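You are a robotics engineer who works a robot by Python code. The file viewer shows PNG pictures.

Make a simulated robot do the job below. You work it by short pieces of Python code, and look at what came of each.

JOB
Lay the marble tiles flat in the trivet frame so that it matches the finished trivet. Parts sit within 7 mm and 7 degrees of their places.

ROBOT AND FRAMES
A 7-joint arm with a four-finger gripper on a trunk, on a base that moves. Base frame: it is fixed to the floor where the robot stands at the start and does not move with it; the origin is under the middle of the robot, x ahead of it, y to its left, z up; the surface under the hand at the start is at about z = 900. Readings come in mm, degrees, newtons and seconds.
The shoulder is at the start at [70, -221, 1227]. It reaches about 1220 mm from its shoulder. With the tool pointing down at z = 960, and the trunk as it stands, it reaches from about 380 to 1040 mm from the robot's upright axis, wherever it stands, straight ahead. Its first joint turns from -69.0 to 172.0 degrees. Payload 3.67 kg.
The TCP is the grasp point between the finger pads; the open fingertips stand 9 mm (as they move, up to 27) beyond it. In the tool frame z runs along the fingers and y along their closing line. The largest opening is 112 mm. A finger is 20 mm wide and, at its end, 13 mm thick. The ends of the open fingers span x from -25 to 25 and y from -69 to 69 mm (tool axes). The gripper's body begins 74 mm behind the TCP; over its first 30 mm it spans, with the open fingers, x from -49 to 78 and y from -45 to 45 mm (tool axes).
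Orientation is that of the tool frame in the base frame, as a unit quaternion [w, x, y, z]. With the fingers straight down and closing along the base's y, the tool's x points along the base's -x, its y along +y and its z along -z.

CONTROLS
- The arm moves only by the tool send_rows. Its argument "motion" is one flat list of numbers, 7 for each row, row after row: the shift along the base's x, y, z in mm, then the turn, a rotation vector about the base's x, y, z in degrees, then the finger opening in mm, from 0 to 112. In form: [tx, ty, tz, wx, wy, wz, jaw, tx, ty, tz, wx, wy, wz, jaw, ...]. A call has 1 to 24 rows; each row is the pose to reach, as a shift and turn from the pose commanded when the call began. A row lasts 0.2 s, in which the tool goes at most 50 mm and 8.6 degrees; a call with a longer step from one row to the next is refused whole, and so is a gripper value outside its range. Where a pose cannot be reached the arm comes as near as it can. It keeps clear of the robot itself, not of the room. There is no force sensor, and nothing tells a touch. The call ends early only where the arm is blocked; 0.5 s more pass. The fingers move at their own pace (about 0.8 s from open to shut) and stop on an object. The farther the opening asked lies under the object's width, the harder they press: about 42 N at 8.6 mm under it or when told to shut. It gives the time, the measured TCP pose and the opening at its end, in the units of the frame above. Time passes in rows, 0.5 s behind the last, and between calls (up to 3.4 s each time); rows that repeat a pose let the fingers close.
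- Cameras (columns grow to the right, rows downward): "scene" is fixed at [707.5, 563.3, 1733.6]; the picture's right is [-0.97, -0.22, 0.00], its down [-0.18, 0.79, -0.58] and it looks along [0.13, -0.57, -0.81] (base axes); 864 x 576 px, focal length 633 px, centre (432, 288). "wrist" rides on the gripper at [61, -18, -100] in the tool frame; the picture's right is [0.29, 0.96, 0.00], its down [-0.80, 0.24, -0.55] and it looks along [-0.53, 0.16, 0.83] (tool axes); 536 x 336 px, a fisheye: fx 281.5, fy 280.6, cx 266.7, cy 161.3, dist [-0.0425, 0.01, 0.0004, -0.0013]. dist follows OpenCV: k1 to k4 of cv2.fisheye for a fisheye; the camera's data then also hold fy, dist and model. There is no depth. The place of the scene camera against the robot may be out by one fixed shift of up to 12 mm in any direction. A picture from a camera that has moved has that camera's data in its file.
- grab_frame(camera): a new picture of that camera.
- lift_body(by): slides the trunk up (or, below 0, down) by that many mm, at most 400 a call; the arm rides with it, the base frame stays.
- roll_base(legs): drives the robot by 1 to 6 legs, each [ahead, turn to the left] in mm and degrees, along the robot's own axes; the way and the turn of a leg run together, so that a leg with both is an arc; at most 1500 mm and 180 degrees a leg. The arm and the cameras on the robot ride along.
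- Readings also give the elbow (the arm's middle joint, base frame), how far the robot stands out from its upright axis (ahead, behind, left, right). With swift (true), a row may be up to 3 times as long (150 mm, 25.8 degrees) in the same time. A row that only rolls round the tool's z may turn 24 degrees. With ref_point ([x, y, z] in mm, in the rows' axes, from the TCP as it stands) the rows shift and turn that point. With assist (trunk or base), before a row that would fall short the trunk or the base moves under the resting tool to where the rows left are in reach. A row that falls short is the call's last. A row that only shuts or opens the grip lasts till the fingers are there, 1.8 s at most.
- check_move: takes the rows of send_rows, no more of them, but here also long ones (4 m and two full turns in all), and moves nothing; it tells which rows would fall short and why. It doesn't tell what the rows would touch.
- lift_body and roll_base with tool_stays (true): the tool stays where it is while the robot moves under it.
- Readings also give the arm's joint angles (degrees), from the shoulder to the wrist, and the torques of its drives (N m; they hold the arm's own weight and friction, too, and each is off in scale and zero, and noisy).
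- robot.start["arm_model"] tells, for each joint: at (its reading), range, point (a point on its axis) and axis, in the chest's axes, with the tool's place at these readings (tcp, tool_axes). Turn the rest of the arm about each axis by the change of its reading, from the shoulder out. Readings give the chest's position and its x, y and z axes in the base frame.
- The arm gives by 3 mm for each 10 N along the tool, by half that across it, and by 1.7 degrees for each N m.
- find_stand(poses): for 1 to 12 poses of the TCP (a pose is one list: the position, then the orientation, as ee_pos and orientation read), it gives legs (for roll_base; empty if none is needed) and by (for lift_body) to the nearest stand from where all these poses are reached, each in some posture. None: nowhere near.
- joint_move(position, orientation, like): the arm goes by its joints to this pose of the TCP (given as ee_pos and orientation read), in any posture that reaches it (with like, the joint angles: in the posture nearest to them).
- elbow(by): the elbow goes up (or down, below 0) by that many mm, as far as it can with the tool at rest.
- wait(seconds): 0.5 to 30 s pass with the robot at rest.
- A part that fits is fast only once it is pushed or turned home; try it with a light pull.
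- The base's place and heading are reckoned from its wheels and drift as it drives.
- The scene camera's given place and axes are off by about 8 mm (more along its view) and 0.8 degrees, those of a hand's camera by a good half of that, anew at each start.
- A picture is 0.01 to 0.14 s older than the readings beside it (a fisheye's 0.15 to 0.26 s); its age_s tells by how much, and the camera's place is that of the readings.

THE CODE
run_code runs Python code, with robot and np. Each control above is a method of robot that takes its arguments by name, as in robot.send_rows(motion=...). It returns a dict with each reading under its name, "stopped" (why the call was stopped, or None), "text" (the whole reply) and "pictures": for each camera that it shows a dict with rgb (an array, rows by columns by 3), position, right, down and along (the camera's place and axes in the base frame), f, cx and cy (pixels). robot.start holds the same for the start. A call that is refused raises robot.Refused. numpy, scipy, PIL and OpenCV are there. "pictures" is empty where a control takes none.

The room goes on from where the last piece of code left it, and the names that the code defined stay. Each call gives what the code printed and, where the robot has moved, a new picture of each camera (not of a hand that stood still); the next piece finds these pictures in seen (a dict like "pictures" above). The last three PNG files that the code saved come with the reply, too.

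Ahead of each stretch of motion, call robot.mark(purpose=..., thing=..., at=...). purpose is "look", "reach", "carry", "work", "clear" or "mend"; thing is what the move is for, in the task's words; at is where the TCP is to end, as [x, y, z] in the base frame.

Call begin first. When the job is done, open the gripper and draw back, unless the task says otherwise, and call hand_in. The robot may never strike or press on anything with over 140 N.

Request:
begin()

```text
The code runs in /workdir/runs/start0.
t: 0.0
ee_pos: [557.1, -478.6, 1137.9]
orientation: [0.0, 0.001, 1.0, 0.0]
gripper_width: 111.8
joint angles: [162.3, 9.5, -26.2, 119.8, -0.6, -40.3, -27.3]
joint torques: [26.27, -11.07, -0.5, -13.78, -0.15, 0.07, -0.02]
elbow: [257.8, -322.8, 1704.0]
trunk travel left (down, up): [-675.0, 165.0]
robot x, y, heading: [-0.6, -0.2, -0.0]
stands out: [626.0, 280.0, 300.0, 557.0]
chest position: [0.3, -0.7, 1226.5]
chest axes: [[1.0, 0.0, -0.0001], [0.0, 1.0, 0.0004], [0.0001, -0.0004, 1.0]]
at 0 s; pictures: scene, wrist
```

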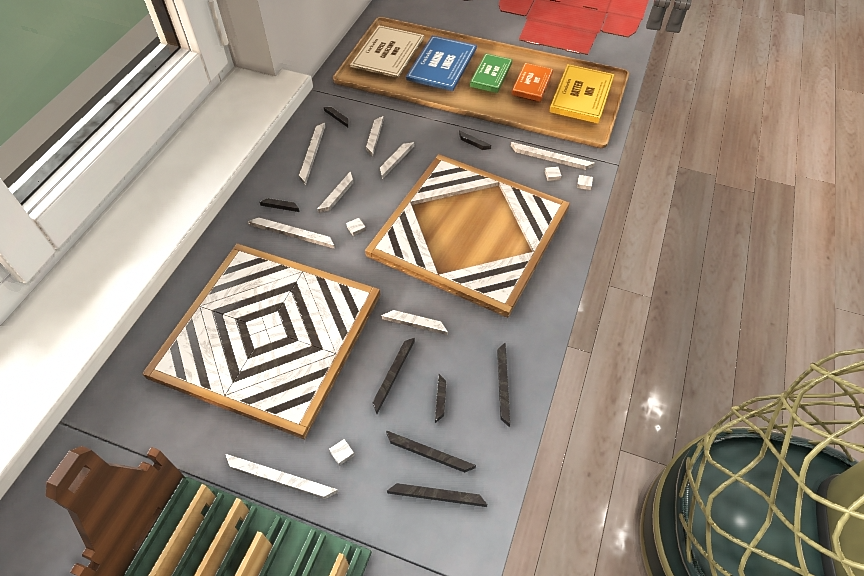

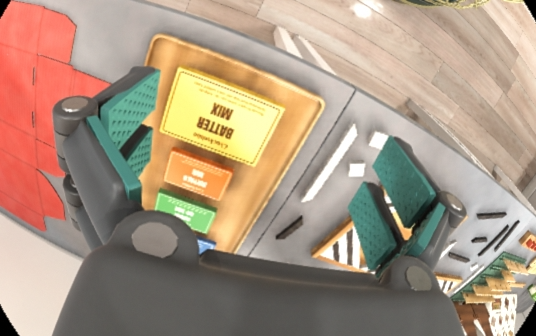

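```python
import cv2, numpy as np
from PIL import Image
S=robot.start
print(S.keys())
for k,v in S.items():
    if k not in('pictures','text'): print(k,v)
for c,p in S['pictures'].items():
    print(c,{k:v for k,v in p.items() if k!='rgb'})
sc=S['pictures']['scene']['rgb']
Image.fromarray(sc).save('scene0.png')
def crop(img,x0,y0,x1,y1,s,name):
    c=img[y0:y1,x0:x1]
    c=cv2.resize(c,None,fx=s,fy=s,interpolation=cv2.INTER_CUBIC)
    Image.fromarray(c).save(name)
crop(sc,130,220,400,450,5,'a.png')
crop(sc,230,90,620,330,4,'b.png')
crop(sc,210,290,540,520,4,'c.png')
```

```text
dict_keys(['stopped', 'text', 't', 'ee_pos', 'orientation', 'gripper_width', 'joint angles', 'joint torques', 'elbow', 'trunk travel left (down, up)', 'robot x, y, heading', 'stands out', 'chest position', 'chest axes', 'pictures', 'arm_model'])
stopped None
t 0.0
ee_pos [557.1, -478.6, 1137.9]
orientation [0.0, 0.001, 1.0, 0.0]
gripper_width 111.8
joint angles [162.3, 9.5, -26.2, 119.8, -0.6, -40.3, -27.3]
joint torques [26.27, -11.07, -0.5, -13.78, -0.15, 0.07, -0.02]
elbow [257.8, -322.8, 1704.0]
trunk travel left (down, up) [-675.0, 165.0]
robot x, y, heading [-0.6, -0.2, -0.0]
stands out [626.0, 280.0, 300.0, 557.0]
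chest position [0.3, -0.7, 1226.5]
chest axes [[1.0, 0.0, -0.0001], [0.0, 1.0, 0.0004], [0.0001, -0.0004, 1.0]]
arm_model {'at': [162.33, 9.45, -26.2, 119.75, -0.57, -40.28, -27.3], 'range': [[-66.0, 170.0], [-23.0, 147.0], [-147.0, 147.0], [2.0, 144.0], [-164.0, 164.0], [-115.0, 115.0], [-172.0, 172.0]], 'point': [[69.8, -135.7, 0.1], [69.8, -221.0, 0.2], [116.5, -246.5, 146.8], [255.9, -322.1, 476.5], [368.8, -380.8, 383.0], [556.4, -477.7, 134.1], [556.4, -477.7, 79.1]], 'axis': [[0.0, -1.0, 0.0004], [0.9529, -0.0001, -0.3033], [0.2992, -0.1638, 0.94], [0.4654, 0.8851, 0.0061], [0.5747, -0.2969, -0.7626], [-0.4587, -0.8886, 0.0003], [0.0002, -0.0005, -1.0]], 'slides': [False, False, False, False, False, False, False], 'tcp': [556.4, -477.8, -87.4], 'tool_axes': [[-1.0, 0.0, -0.0002], [0.0, 1.0, -0.0005], [0.0002, -0.0005, -1.0]]}
scene {'position': array([ 707.5,  563.3, 1733.6]), 'right': array([-0.9744, -0.2248,  0.    ]), 'down': array([-0.1828,  0.7923, -0.582 ]), 'along': array([ 0.1308, -0.5671, -0.8132]), 'f': 633.1, 'cx': 432.0, 'cy': 288.0, 'age_s': 0.084}
wrist {'position': array([ 494.5, -496. , 1238.1]), 'right': array([-0.2882,  0.9576, -0.001 ]), 'down': array([0.797 , 0.2405, 0.5541]), 'along': array([ 0.5307,  0.1589, -0.8325]), 'f': 281.5, 'cx': 266.7, 'cy': 161.3, 'fy': 280.6, 'dist': array([-0.0425,  0.01  ,  0.0004, -0.0013]), 'model': 'fisheye', 'age_s': 0.179}
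at 0 s; pictures: a.png, b.png, c.png
```

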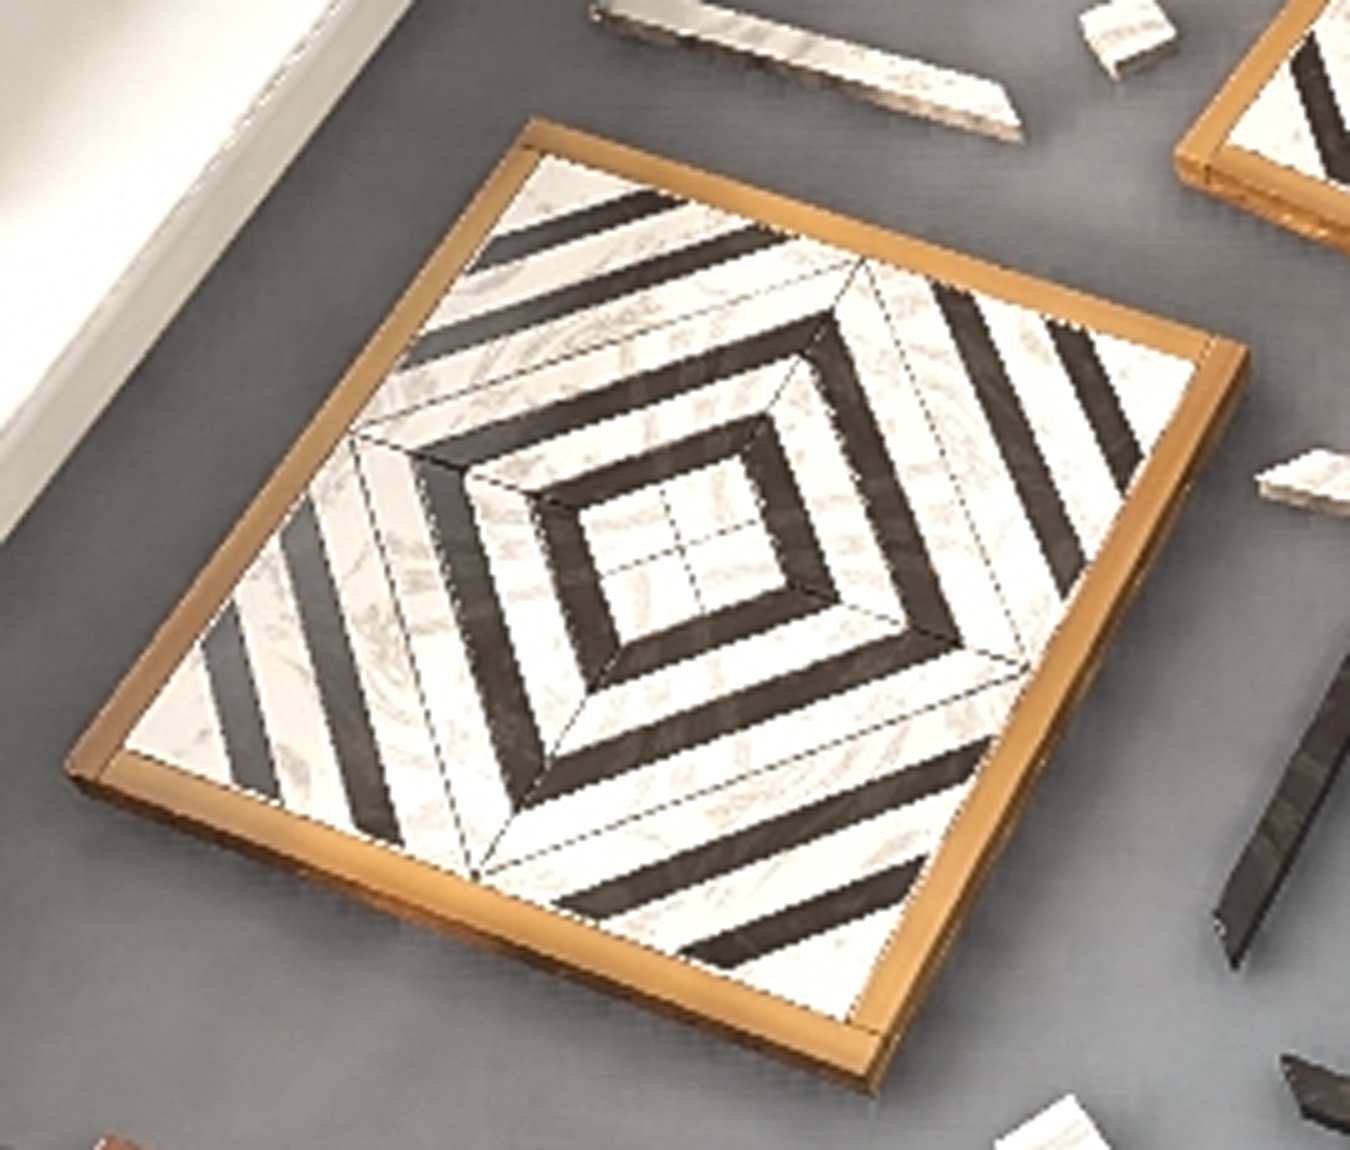

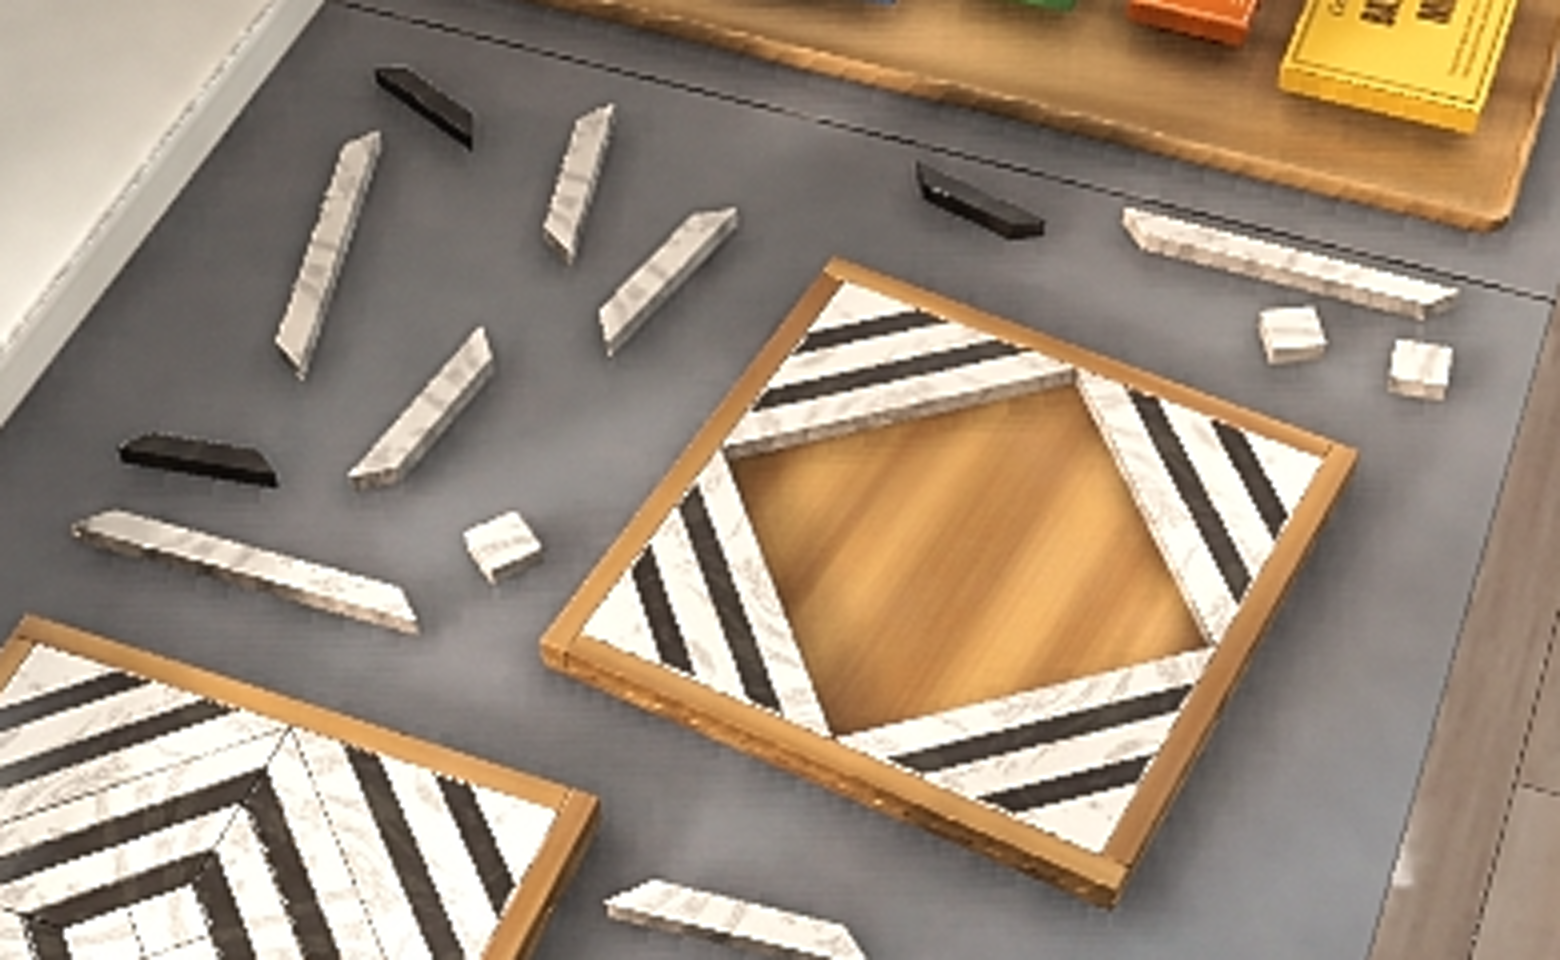

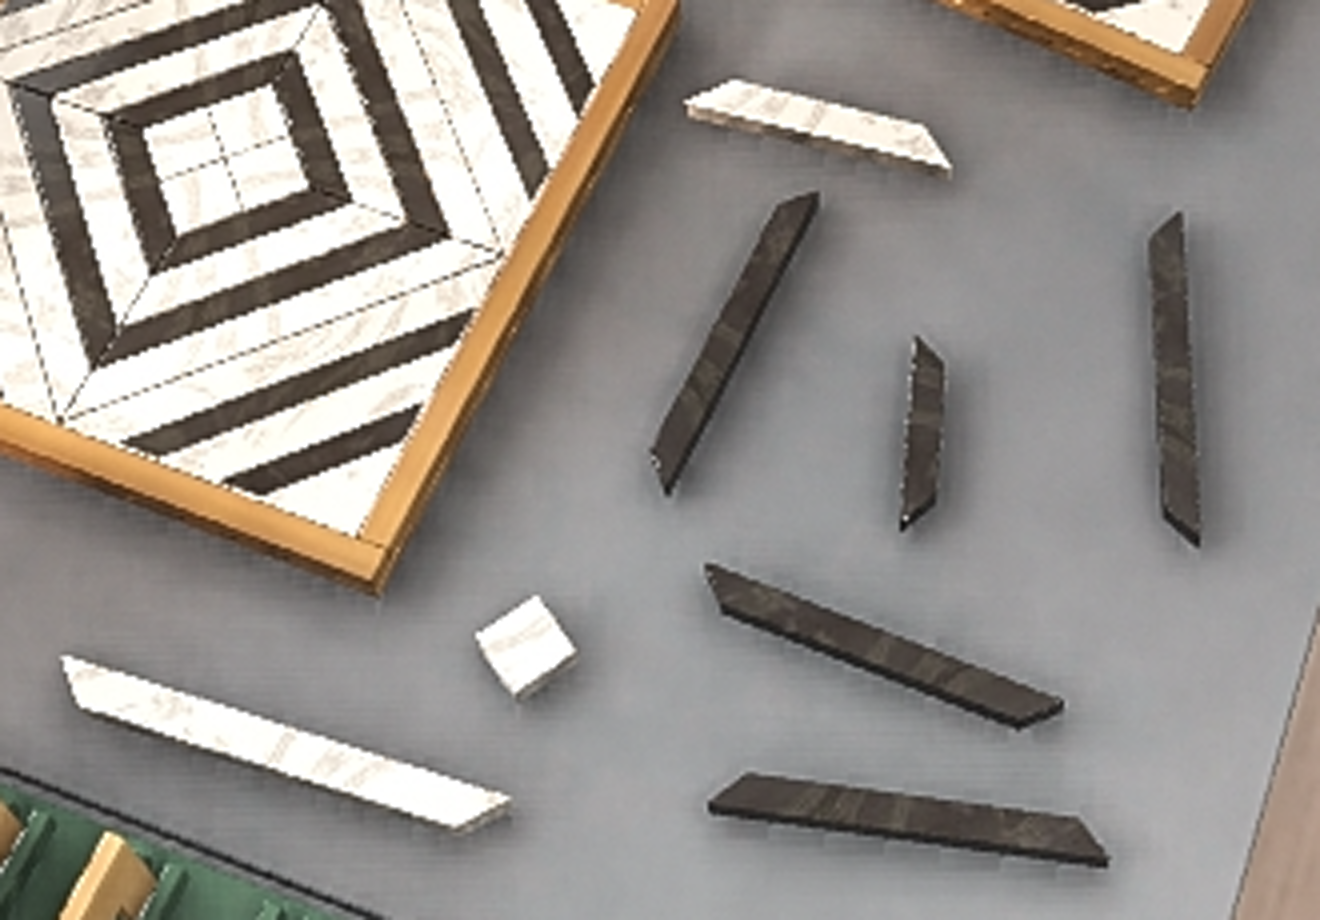

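```python
fr=[robot.grab_frame(camera='scene') for i in range(8)]
print(fr[0].keys(), fr[0]['text'][:400])
ims=[f['pictures']['scene']['rgb'].astype(np.float32) for f in fr]
SC0=np.mean(ims,0)
print(np.std(np.array(ims),0).mean())
camS=dict(S['pictures']['scene']); camS['rgb']=SC0
def proj(cam,P):
    P=np.asarray(P,float)-cam['position']
    x=P@cam['right'];y=P@cam['down'];z=P@cam['along']
    if cam.get('model')=='fisheye':
        r=np.hypot(x,y);th=np.arctan2(r,z);k=cam['dist']
        td=th*(1+k[0]*th**2+k[1]*th**4+k[2]*th**6+k[3]*th**8)
        s=td/np.maximum(r,1e-9)
        return np.stack([cam['f']*x*s+cam['cx'],cam['fy']*y*s+cam['cy']],-1)
    return np.stack([cam['f']*x/z+cam['cx'],cam['f']*y/z+cam['cy']],-1)
def ray(cam,uv):
    uv=np.asarray(uv,float)
    a=(uv[...,0]-cam['cx'])/cam['f'];b=(uv[...,1]-cam['cy'])/cam.get('fy',cam['f'])
    if cam.get('model')=='fisheye':
        td=np.hypot(a,b);th=td.copy();k=cam['dist']
        for i in range(20):
            th=td/(1+k[0]*th**2+k[1]*th**4+k[2]*th**6+k[3]*th**8)
        s=np.sin(th)/np.maximum(td,1e-9)
        x,y,z=a*s,b*s,np.cos(th)
    else: x,y,z=a,b,np.ones_like(a)
    return x[...,None]*cam['right']+y[...,None]*cam['down']+z[...,None]*cam['along']
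def hit(cam,uv,z):
    d=ray(cam,uv);t=(z-cam['position'][2])/d[...,2]
    return cam['position']+d*t[...,None]
def ortho(cam,x0,x1,y0,y1,z,s,interp=cv2.INTER_CUBIC):
    # image: up = +x, left = +y
    H=int((x1-x0)*s);W=int((y1-y0)*s)
    xs=x1-(np.arange(H)+.5)/s;ys=y1-(np.arange(W)+.5)/s
    P=np.stack(np.broadcast_arrays(xs[:,None],ys[None,:],np.full((1,1),z,float)),-1)
    uv=proj(cam,P).astype(np.float32)
    return cv2.remap(np.asarray(cam['rgb'],np.float32),uv[...,0],uv[...,1],interp)
def save(im,name): Image.fromarray(np.clip(im,0,255).astype(np.uint8)).save(name)
def grid(im,x0,x1,y0,y1,s,step=50):
    im=np.ascontiguousarray(np.clip(im,0,255).astype(np.uint8))
    for x in range(int(np.ceil(x0/step))*step,int(x1)+1,step):
        r=int((x1-x)*s);cv2.line(im,(0,r),(12,r),(255,0,0),1);cv2.putText(im,str(x),(14,r+4),0,0.45,(255,255,0),1)
        for y in range(int(np.ceil(y0/step))*step,int(y1)+1,step):
            c=int((y1-y)*s);cv2.drawMarker(im,(c,r),(255,0,0),cv2.MARKER_CROSS,5,1)
    for y in range(int(np.ceil(y0/step))*step,int(y1)+1,step):
        c=int((y1-y)*s);cv2.line(im,(c,0),(c,12),(255,0,0),1);cv2.putText(im,str(y),(c-15,26),0,0.45,(255,255,0),1)
    return im
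o=ortho(camS,480,1200,-450,450,908,1.8)
save(grid(o,480,1200,-450,450,1.8),'o.png')
```

```text
dict_keys(['stopped', 'text', 'taken', 'pictures']) taken
0.6829845
at 0 s; pictures: o.png
```

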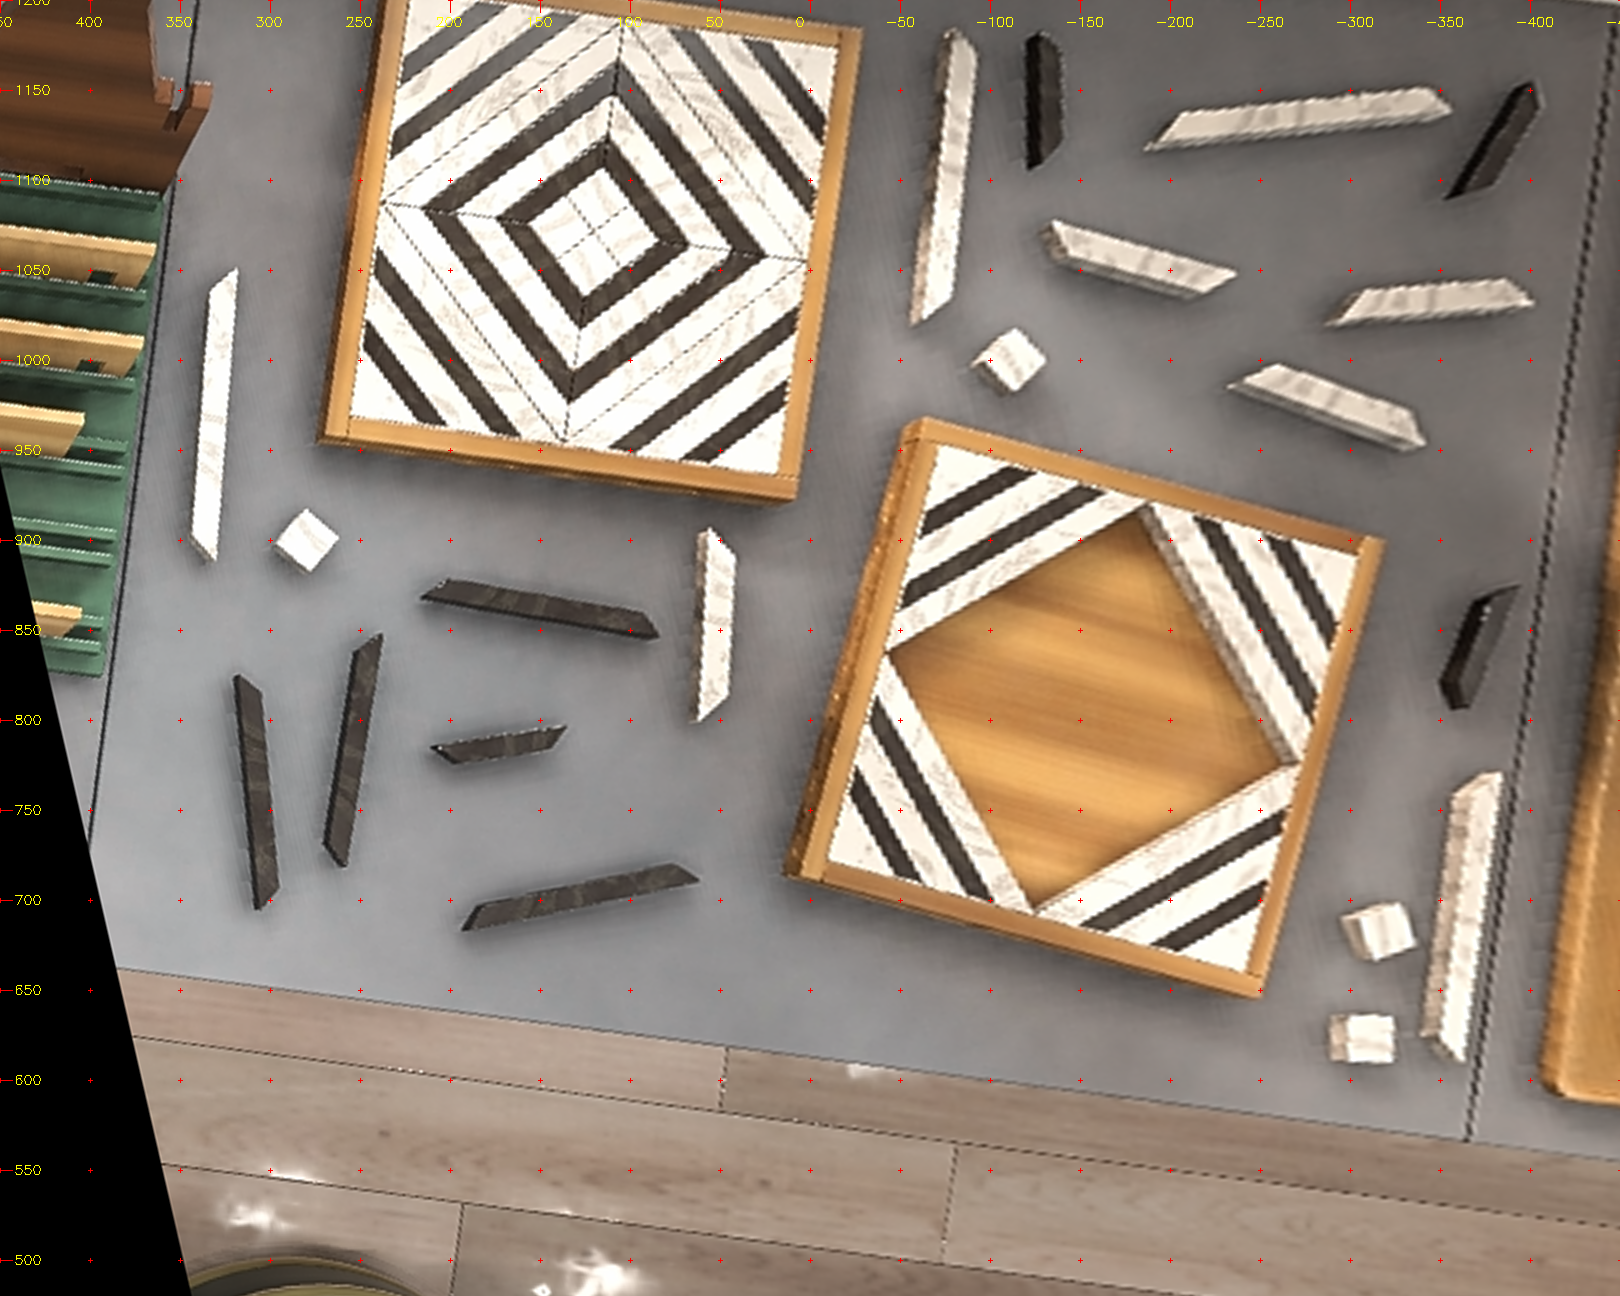

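```python
o=ortho(camS,910,1220,-40,280,915,4.5,cv2.INTER_LANCZOS4)
save(grid(o,910,1220,-40,280,4.5),'o1.png')
o=ortho(camS,590,980,-410,20,915,3.6,cv2.INTER_LANCZOS4)
save(grid(o,590,980,-410,20,3.6),'o2.png')
W0=np.mean([robot.grab_frame(camera='wrist')['pictures']['wrist']['rgb'].astype(np.float32) for i in range(6)],0)
save(cv2.resize(W0,None,fx=3,fy=3,interpolation=cv2.INTER_CUBIC),'w.png')
print(robot.start['text'])
```

```text
t: 0.0
ee_pos: [557.1, -478.6, 1137.9]
orientation: [0.0, 0.001, 1.0, 0.0]
gripper_width: 111.8
joint angles: [162.3, 9.5, -26.2, 119.8, -0.6, -40.3, -27.3]
joint torques: [26.27, -11.07, -0.5, -13.78, -0.15, 0.07, -0.02]
elbow: [257.8, -322.8, 1704.0]
trunk travel left (down, up): [-675.0, 165.0]
robot x, y, heading: [-0.6, -0.2, -0.0]
stands out: [626.0, 280.0, 300.0, 557.0]
chest position: [0.3, -0.7, 1226.5]
chest axes: [[1.0, 0.0, -0.0001], [0.0, 1.0, 0.0004], [0.0001, -0.0004, 1.0]]
at 0 s; pictures: o1.png, o2.png, w.png
```

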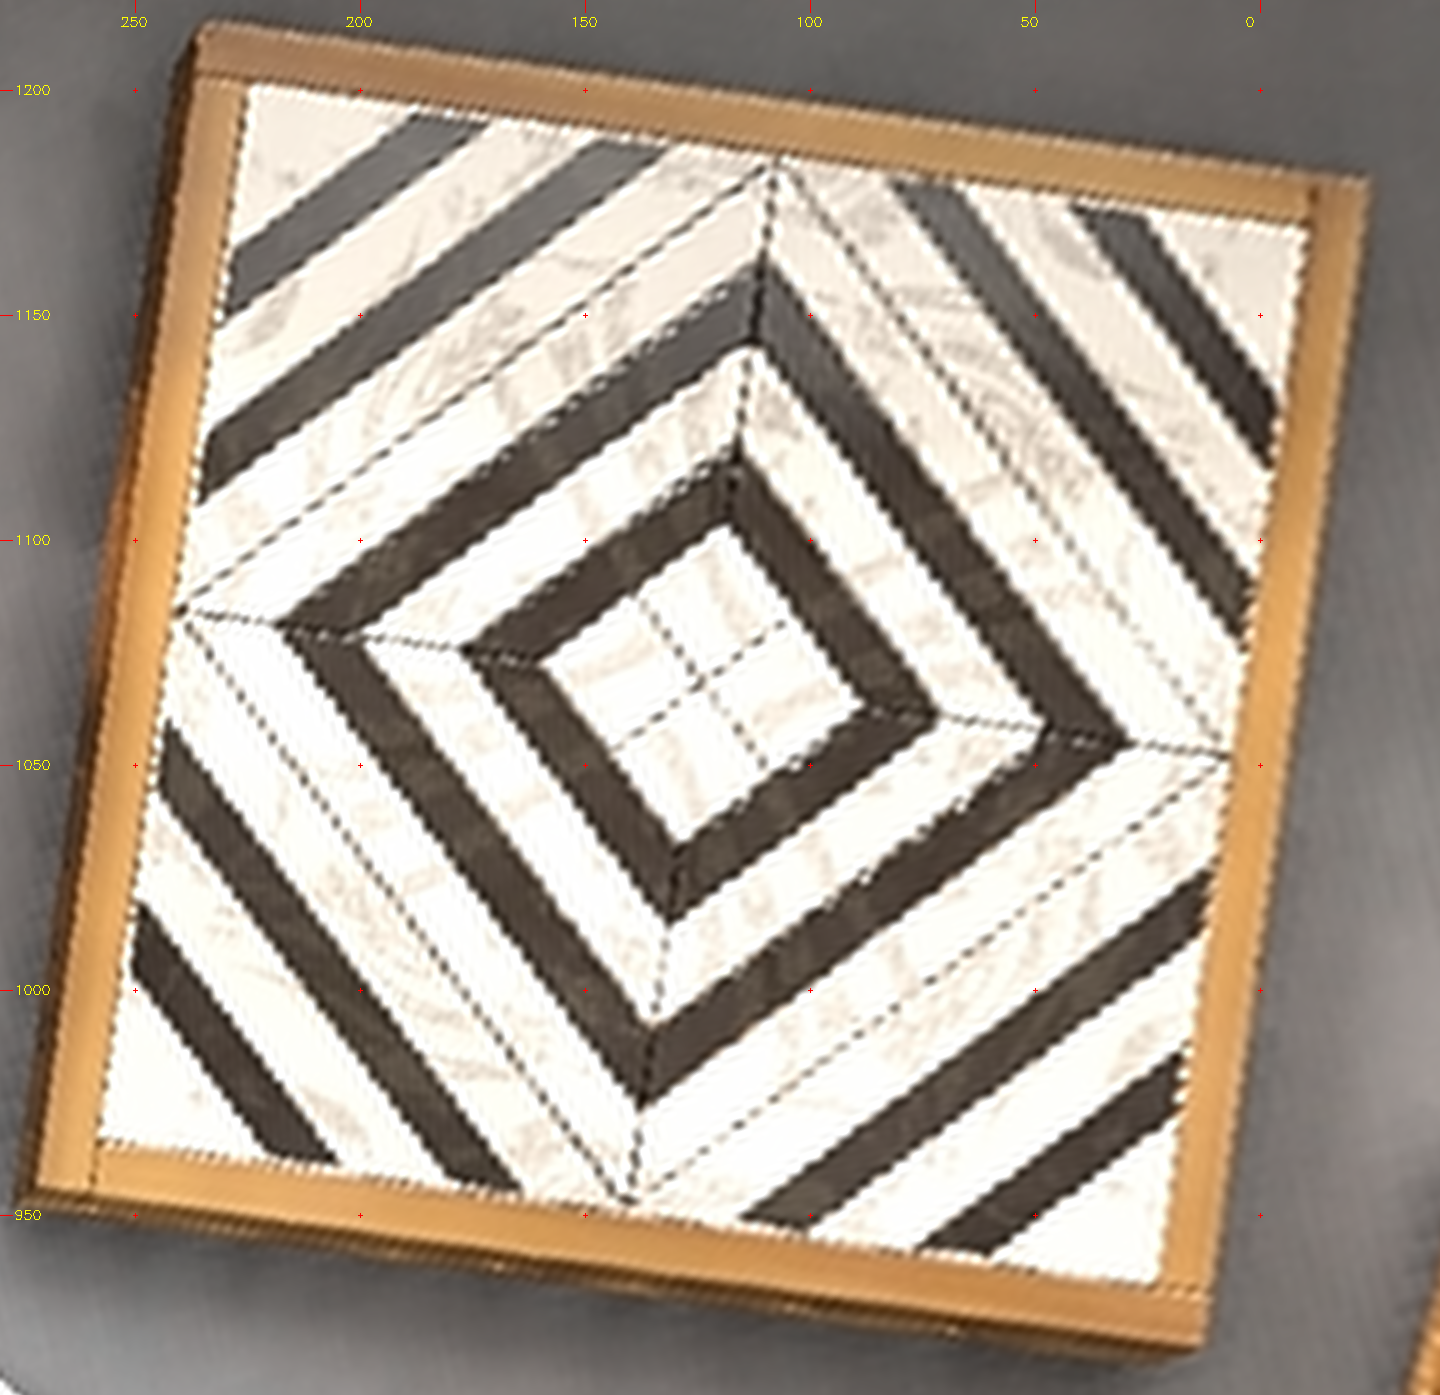

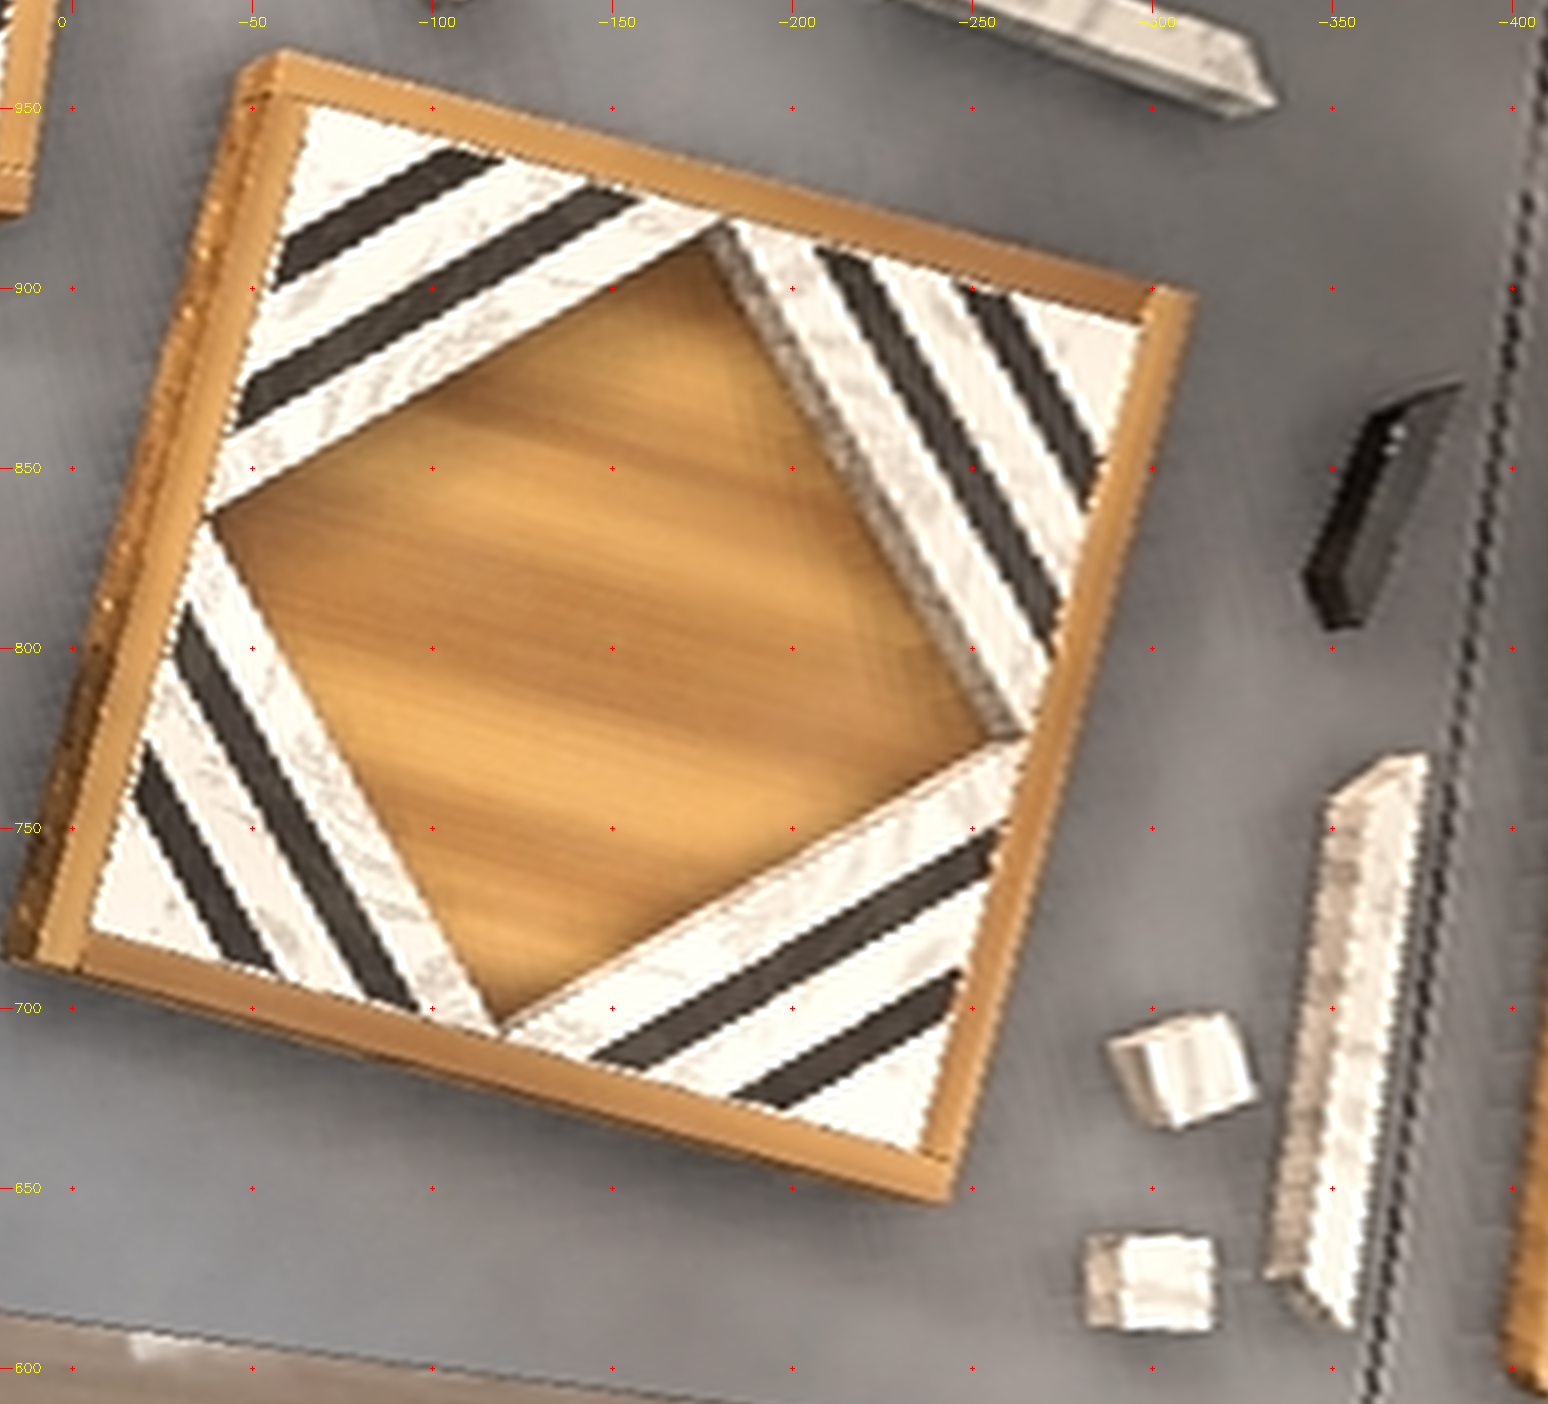

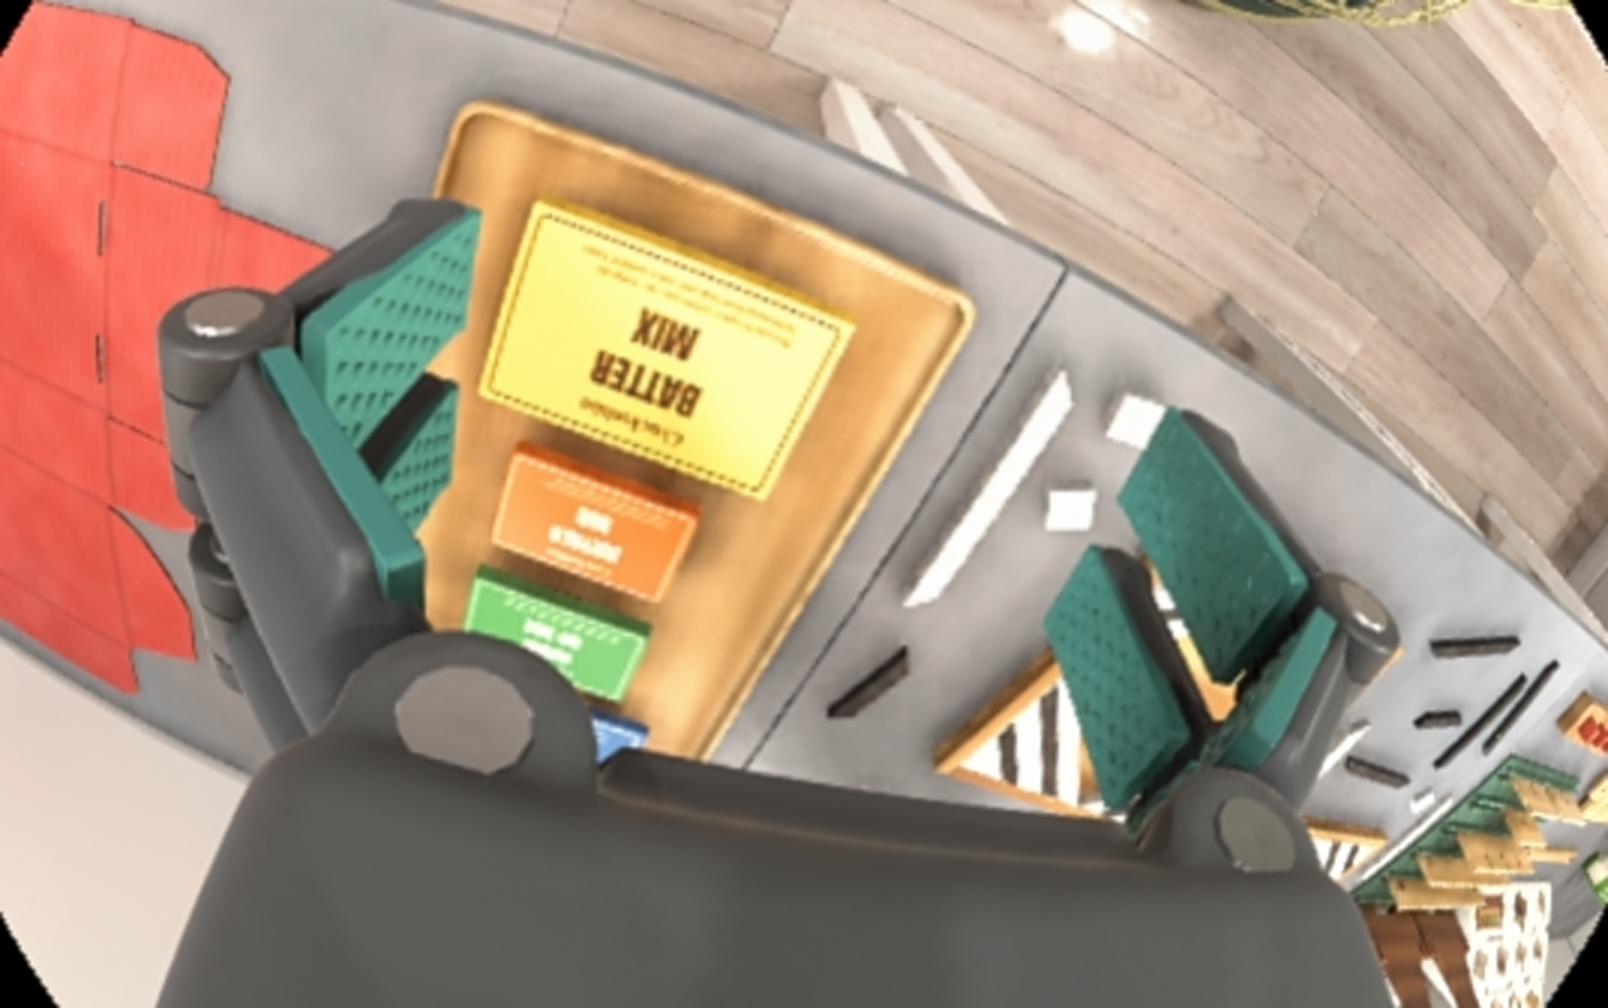

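```python
from scipy.optimize import least_squares
from scipy.ndimage import map_coordinates, gaussian_filter
from scipy.spatial.transform import Rotation as Rot
def R2(a):
    a=np.radians(a);return np.array([[np.cos(a),-np.sin(a)],[np.sin(a),np.cos(a)]])
G=SC0.mean(2)
def samp(img,uv): return map_coordinates(img,[uv[...,1],uv[...,0]],order=3,mode='nearest')
# finished trivet profile across rings
C=np.array([1067.8,124.0]);a0=-53.0
def prof(C,a,z,us,vs,img=G,cam=camS):
    U,V=np.meshgrid(us,vs,indexing='ij')
    P=np.stack([U,V],-1)@R2(a).T+C
    P=np.concatenate([P,np.full(P.shape[:-1]+(1,),z)],-1)
    return samp(img,proj(cam,P))
import matplotlib; matplotlib.use('Agg'); import matplotlib.pyplot as plt
fig,ax=plt.subplots(2,1,figsize=(16,10))
us=np.arange(-120,120,0.2)
for k in range(2):
    for vs in (np.arange(4,22,0.5),np.arange(-22,-4,0.5)):
        p=prof(C,a0+90*k,915,us,vs).mean(1)
        ax[k].plot(us,p)
    ax[k].set_xticks(np.arange(-120,121,10));ax[k].grid()
plt.tight_layout();plt.savefig('p.png',dpi=90)
c=SC0[265:385,195:345]
save(cv2.resize(c,None,fx=10,fy=10,interpolation=cv2.INTER_NEAREST),'a.png')
```

```text
Traceback (most recent call last):
  File "code4", line 16, in <module>
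    import matplotlib; matplotlib.use('Agg'); import matplotlib.pyplot as plt
    ^^^^^^^^^^^^^^^^^
ModuleNotFoundError: No module named 'matplotlib'
at 0 s; pictures: none, as the robot has not moved
```

```python
def plot(series,xr,yr,W=1600,H=450,xt=10,yt=None):
    im=np.full((H,W,3),255,np.uint8)
    fx=lambda x:(np.asarray(x)-xr[0])/(xr[1]-xr[0])*W
    fy=lambda y:H-(np.asarray(y)-yr[0])/(yr[1]-yr[0])*H
    for x in np.arange(np.ceil(xr[0]/xt)*xt,xr[1],xt):
        cv2.line(im,(int(fx(x)),0),(int(fx(x)),H),(210,210,210),1);cv2.putText(im,'%g'%x,(int(fx(x))+2,H-4),0,0.4,(0,0,0),1)
    if yt:
        for y in np.arange(np.ceil(yr[0]/yt)*yt,yr[1],yt):
            cv2.line(im,(0,int(fy(y))),(W,int(fy(y))),(210,210,210),1);cv2.putText(im,'%g'%y,(2,int(fy(y))-2),0,0.4,(0,0,0),1)
    cols=[(255,0,0),(0,0,255),(0,150,0),(200,120,0),(150,0,150),(0,150,150)]
    for i,(x,y) in enumerate(series):
        cv2.polylines(im,[(np.stack([fx(x),fy(y)],-1)*16).astype(np.int32)],False,cols[i%6],1,cv2.LINE_AA,4)
    return im
us=np.arange(-120,120,0.2)
ims=[]
for k in range(2):
    ims.append(plot([(us,prof(C,a0+90*k,915,us,vs).mean(1)) for vs in (np.arange(4,22,0.5),np.arange(-22,-4,0.5))],(-120,120),(0,270),yt=50))
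save(np.vstack(ims),'p.png')
c=SC0[265:385,195:345]
save(cv2.resize(c,None,fx=10,fy=10,interpolation=cv2.INTER_NEAREST),'a.png')
```

```text
at 0 s; pictures: p.png, a.png
```

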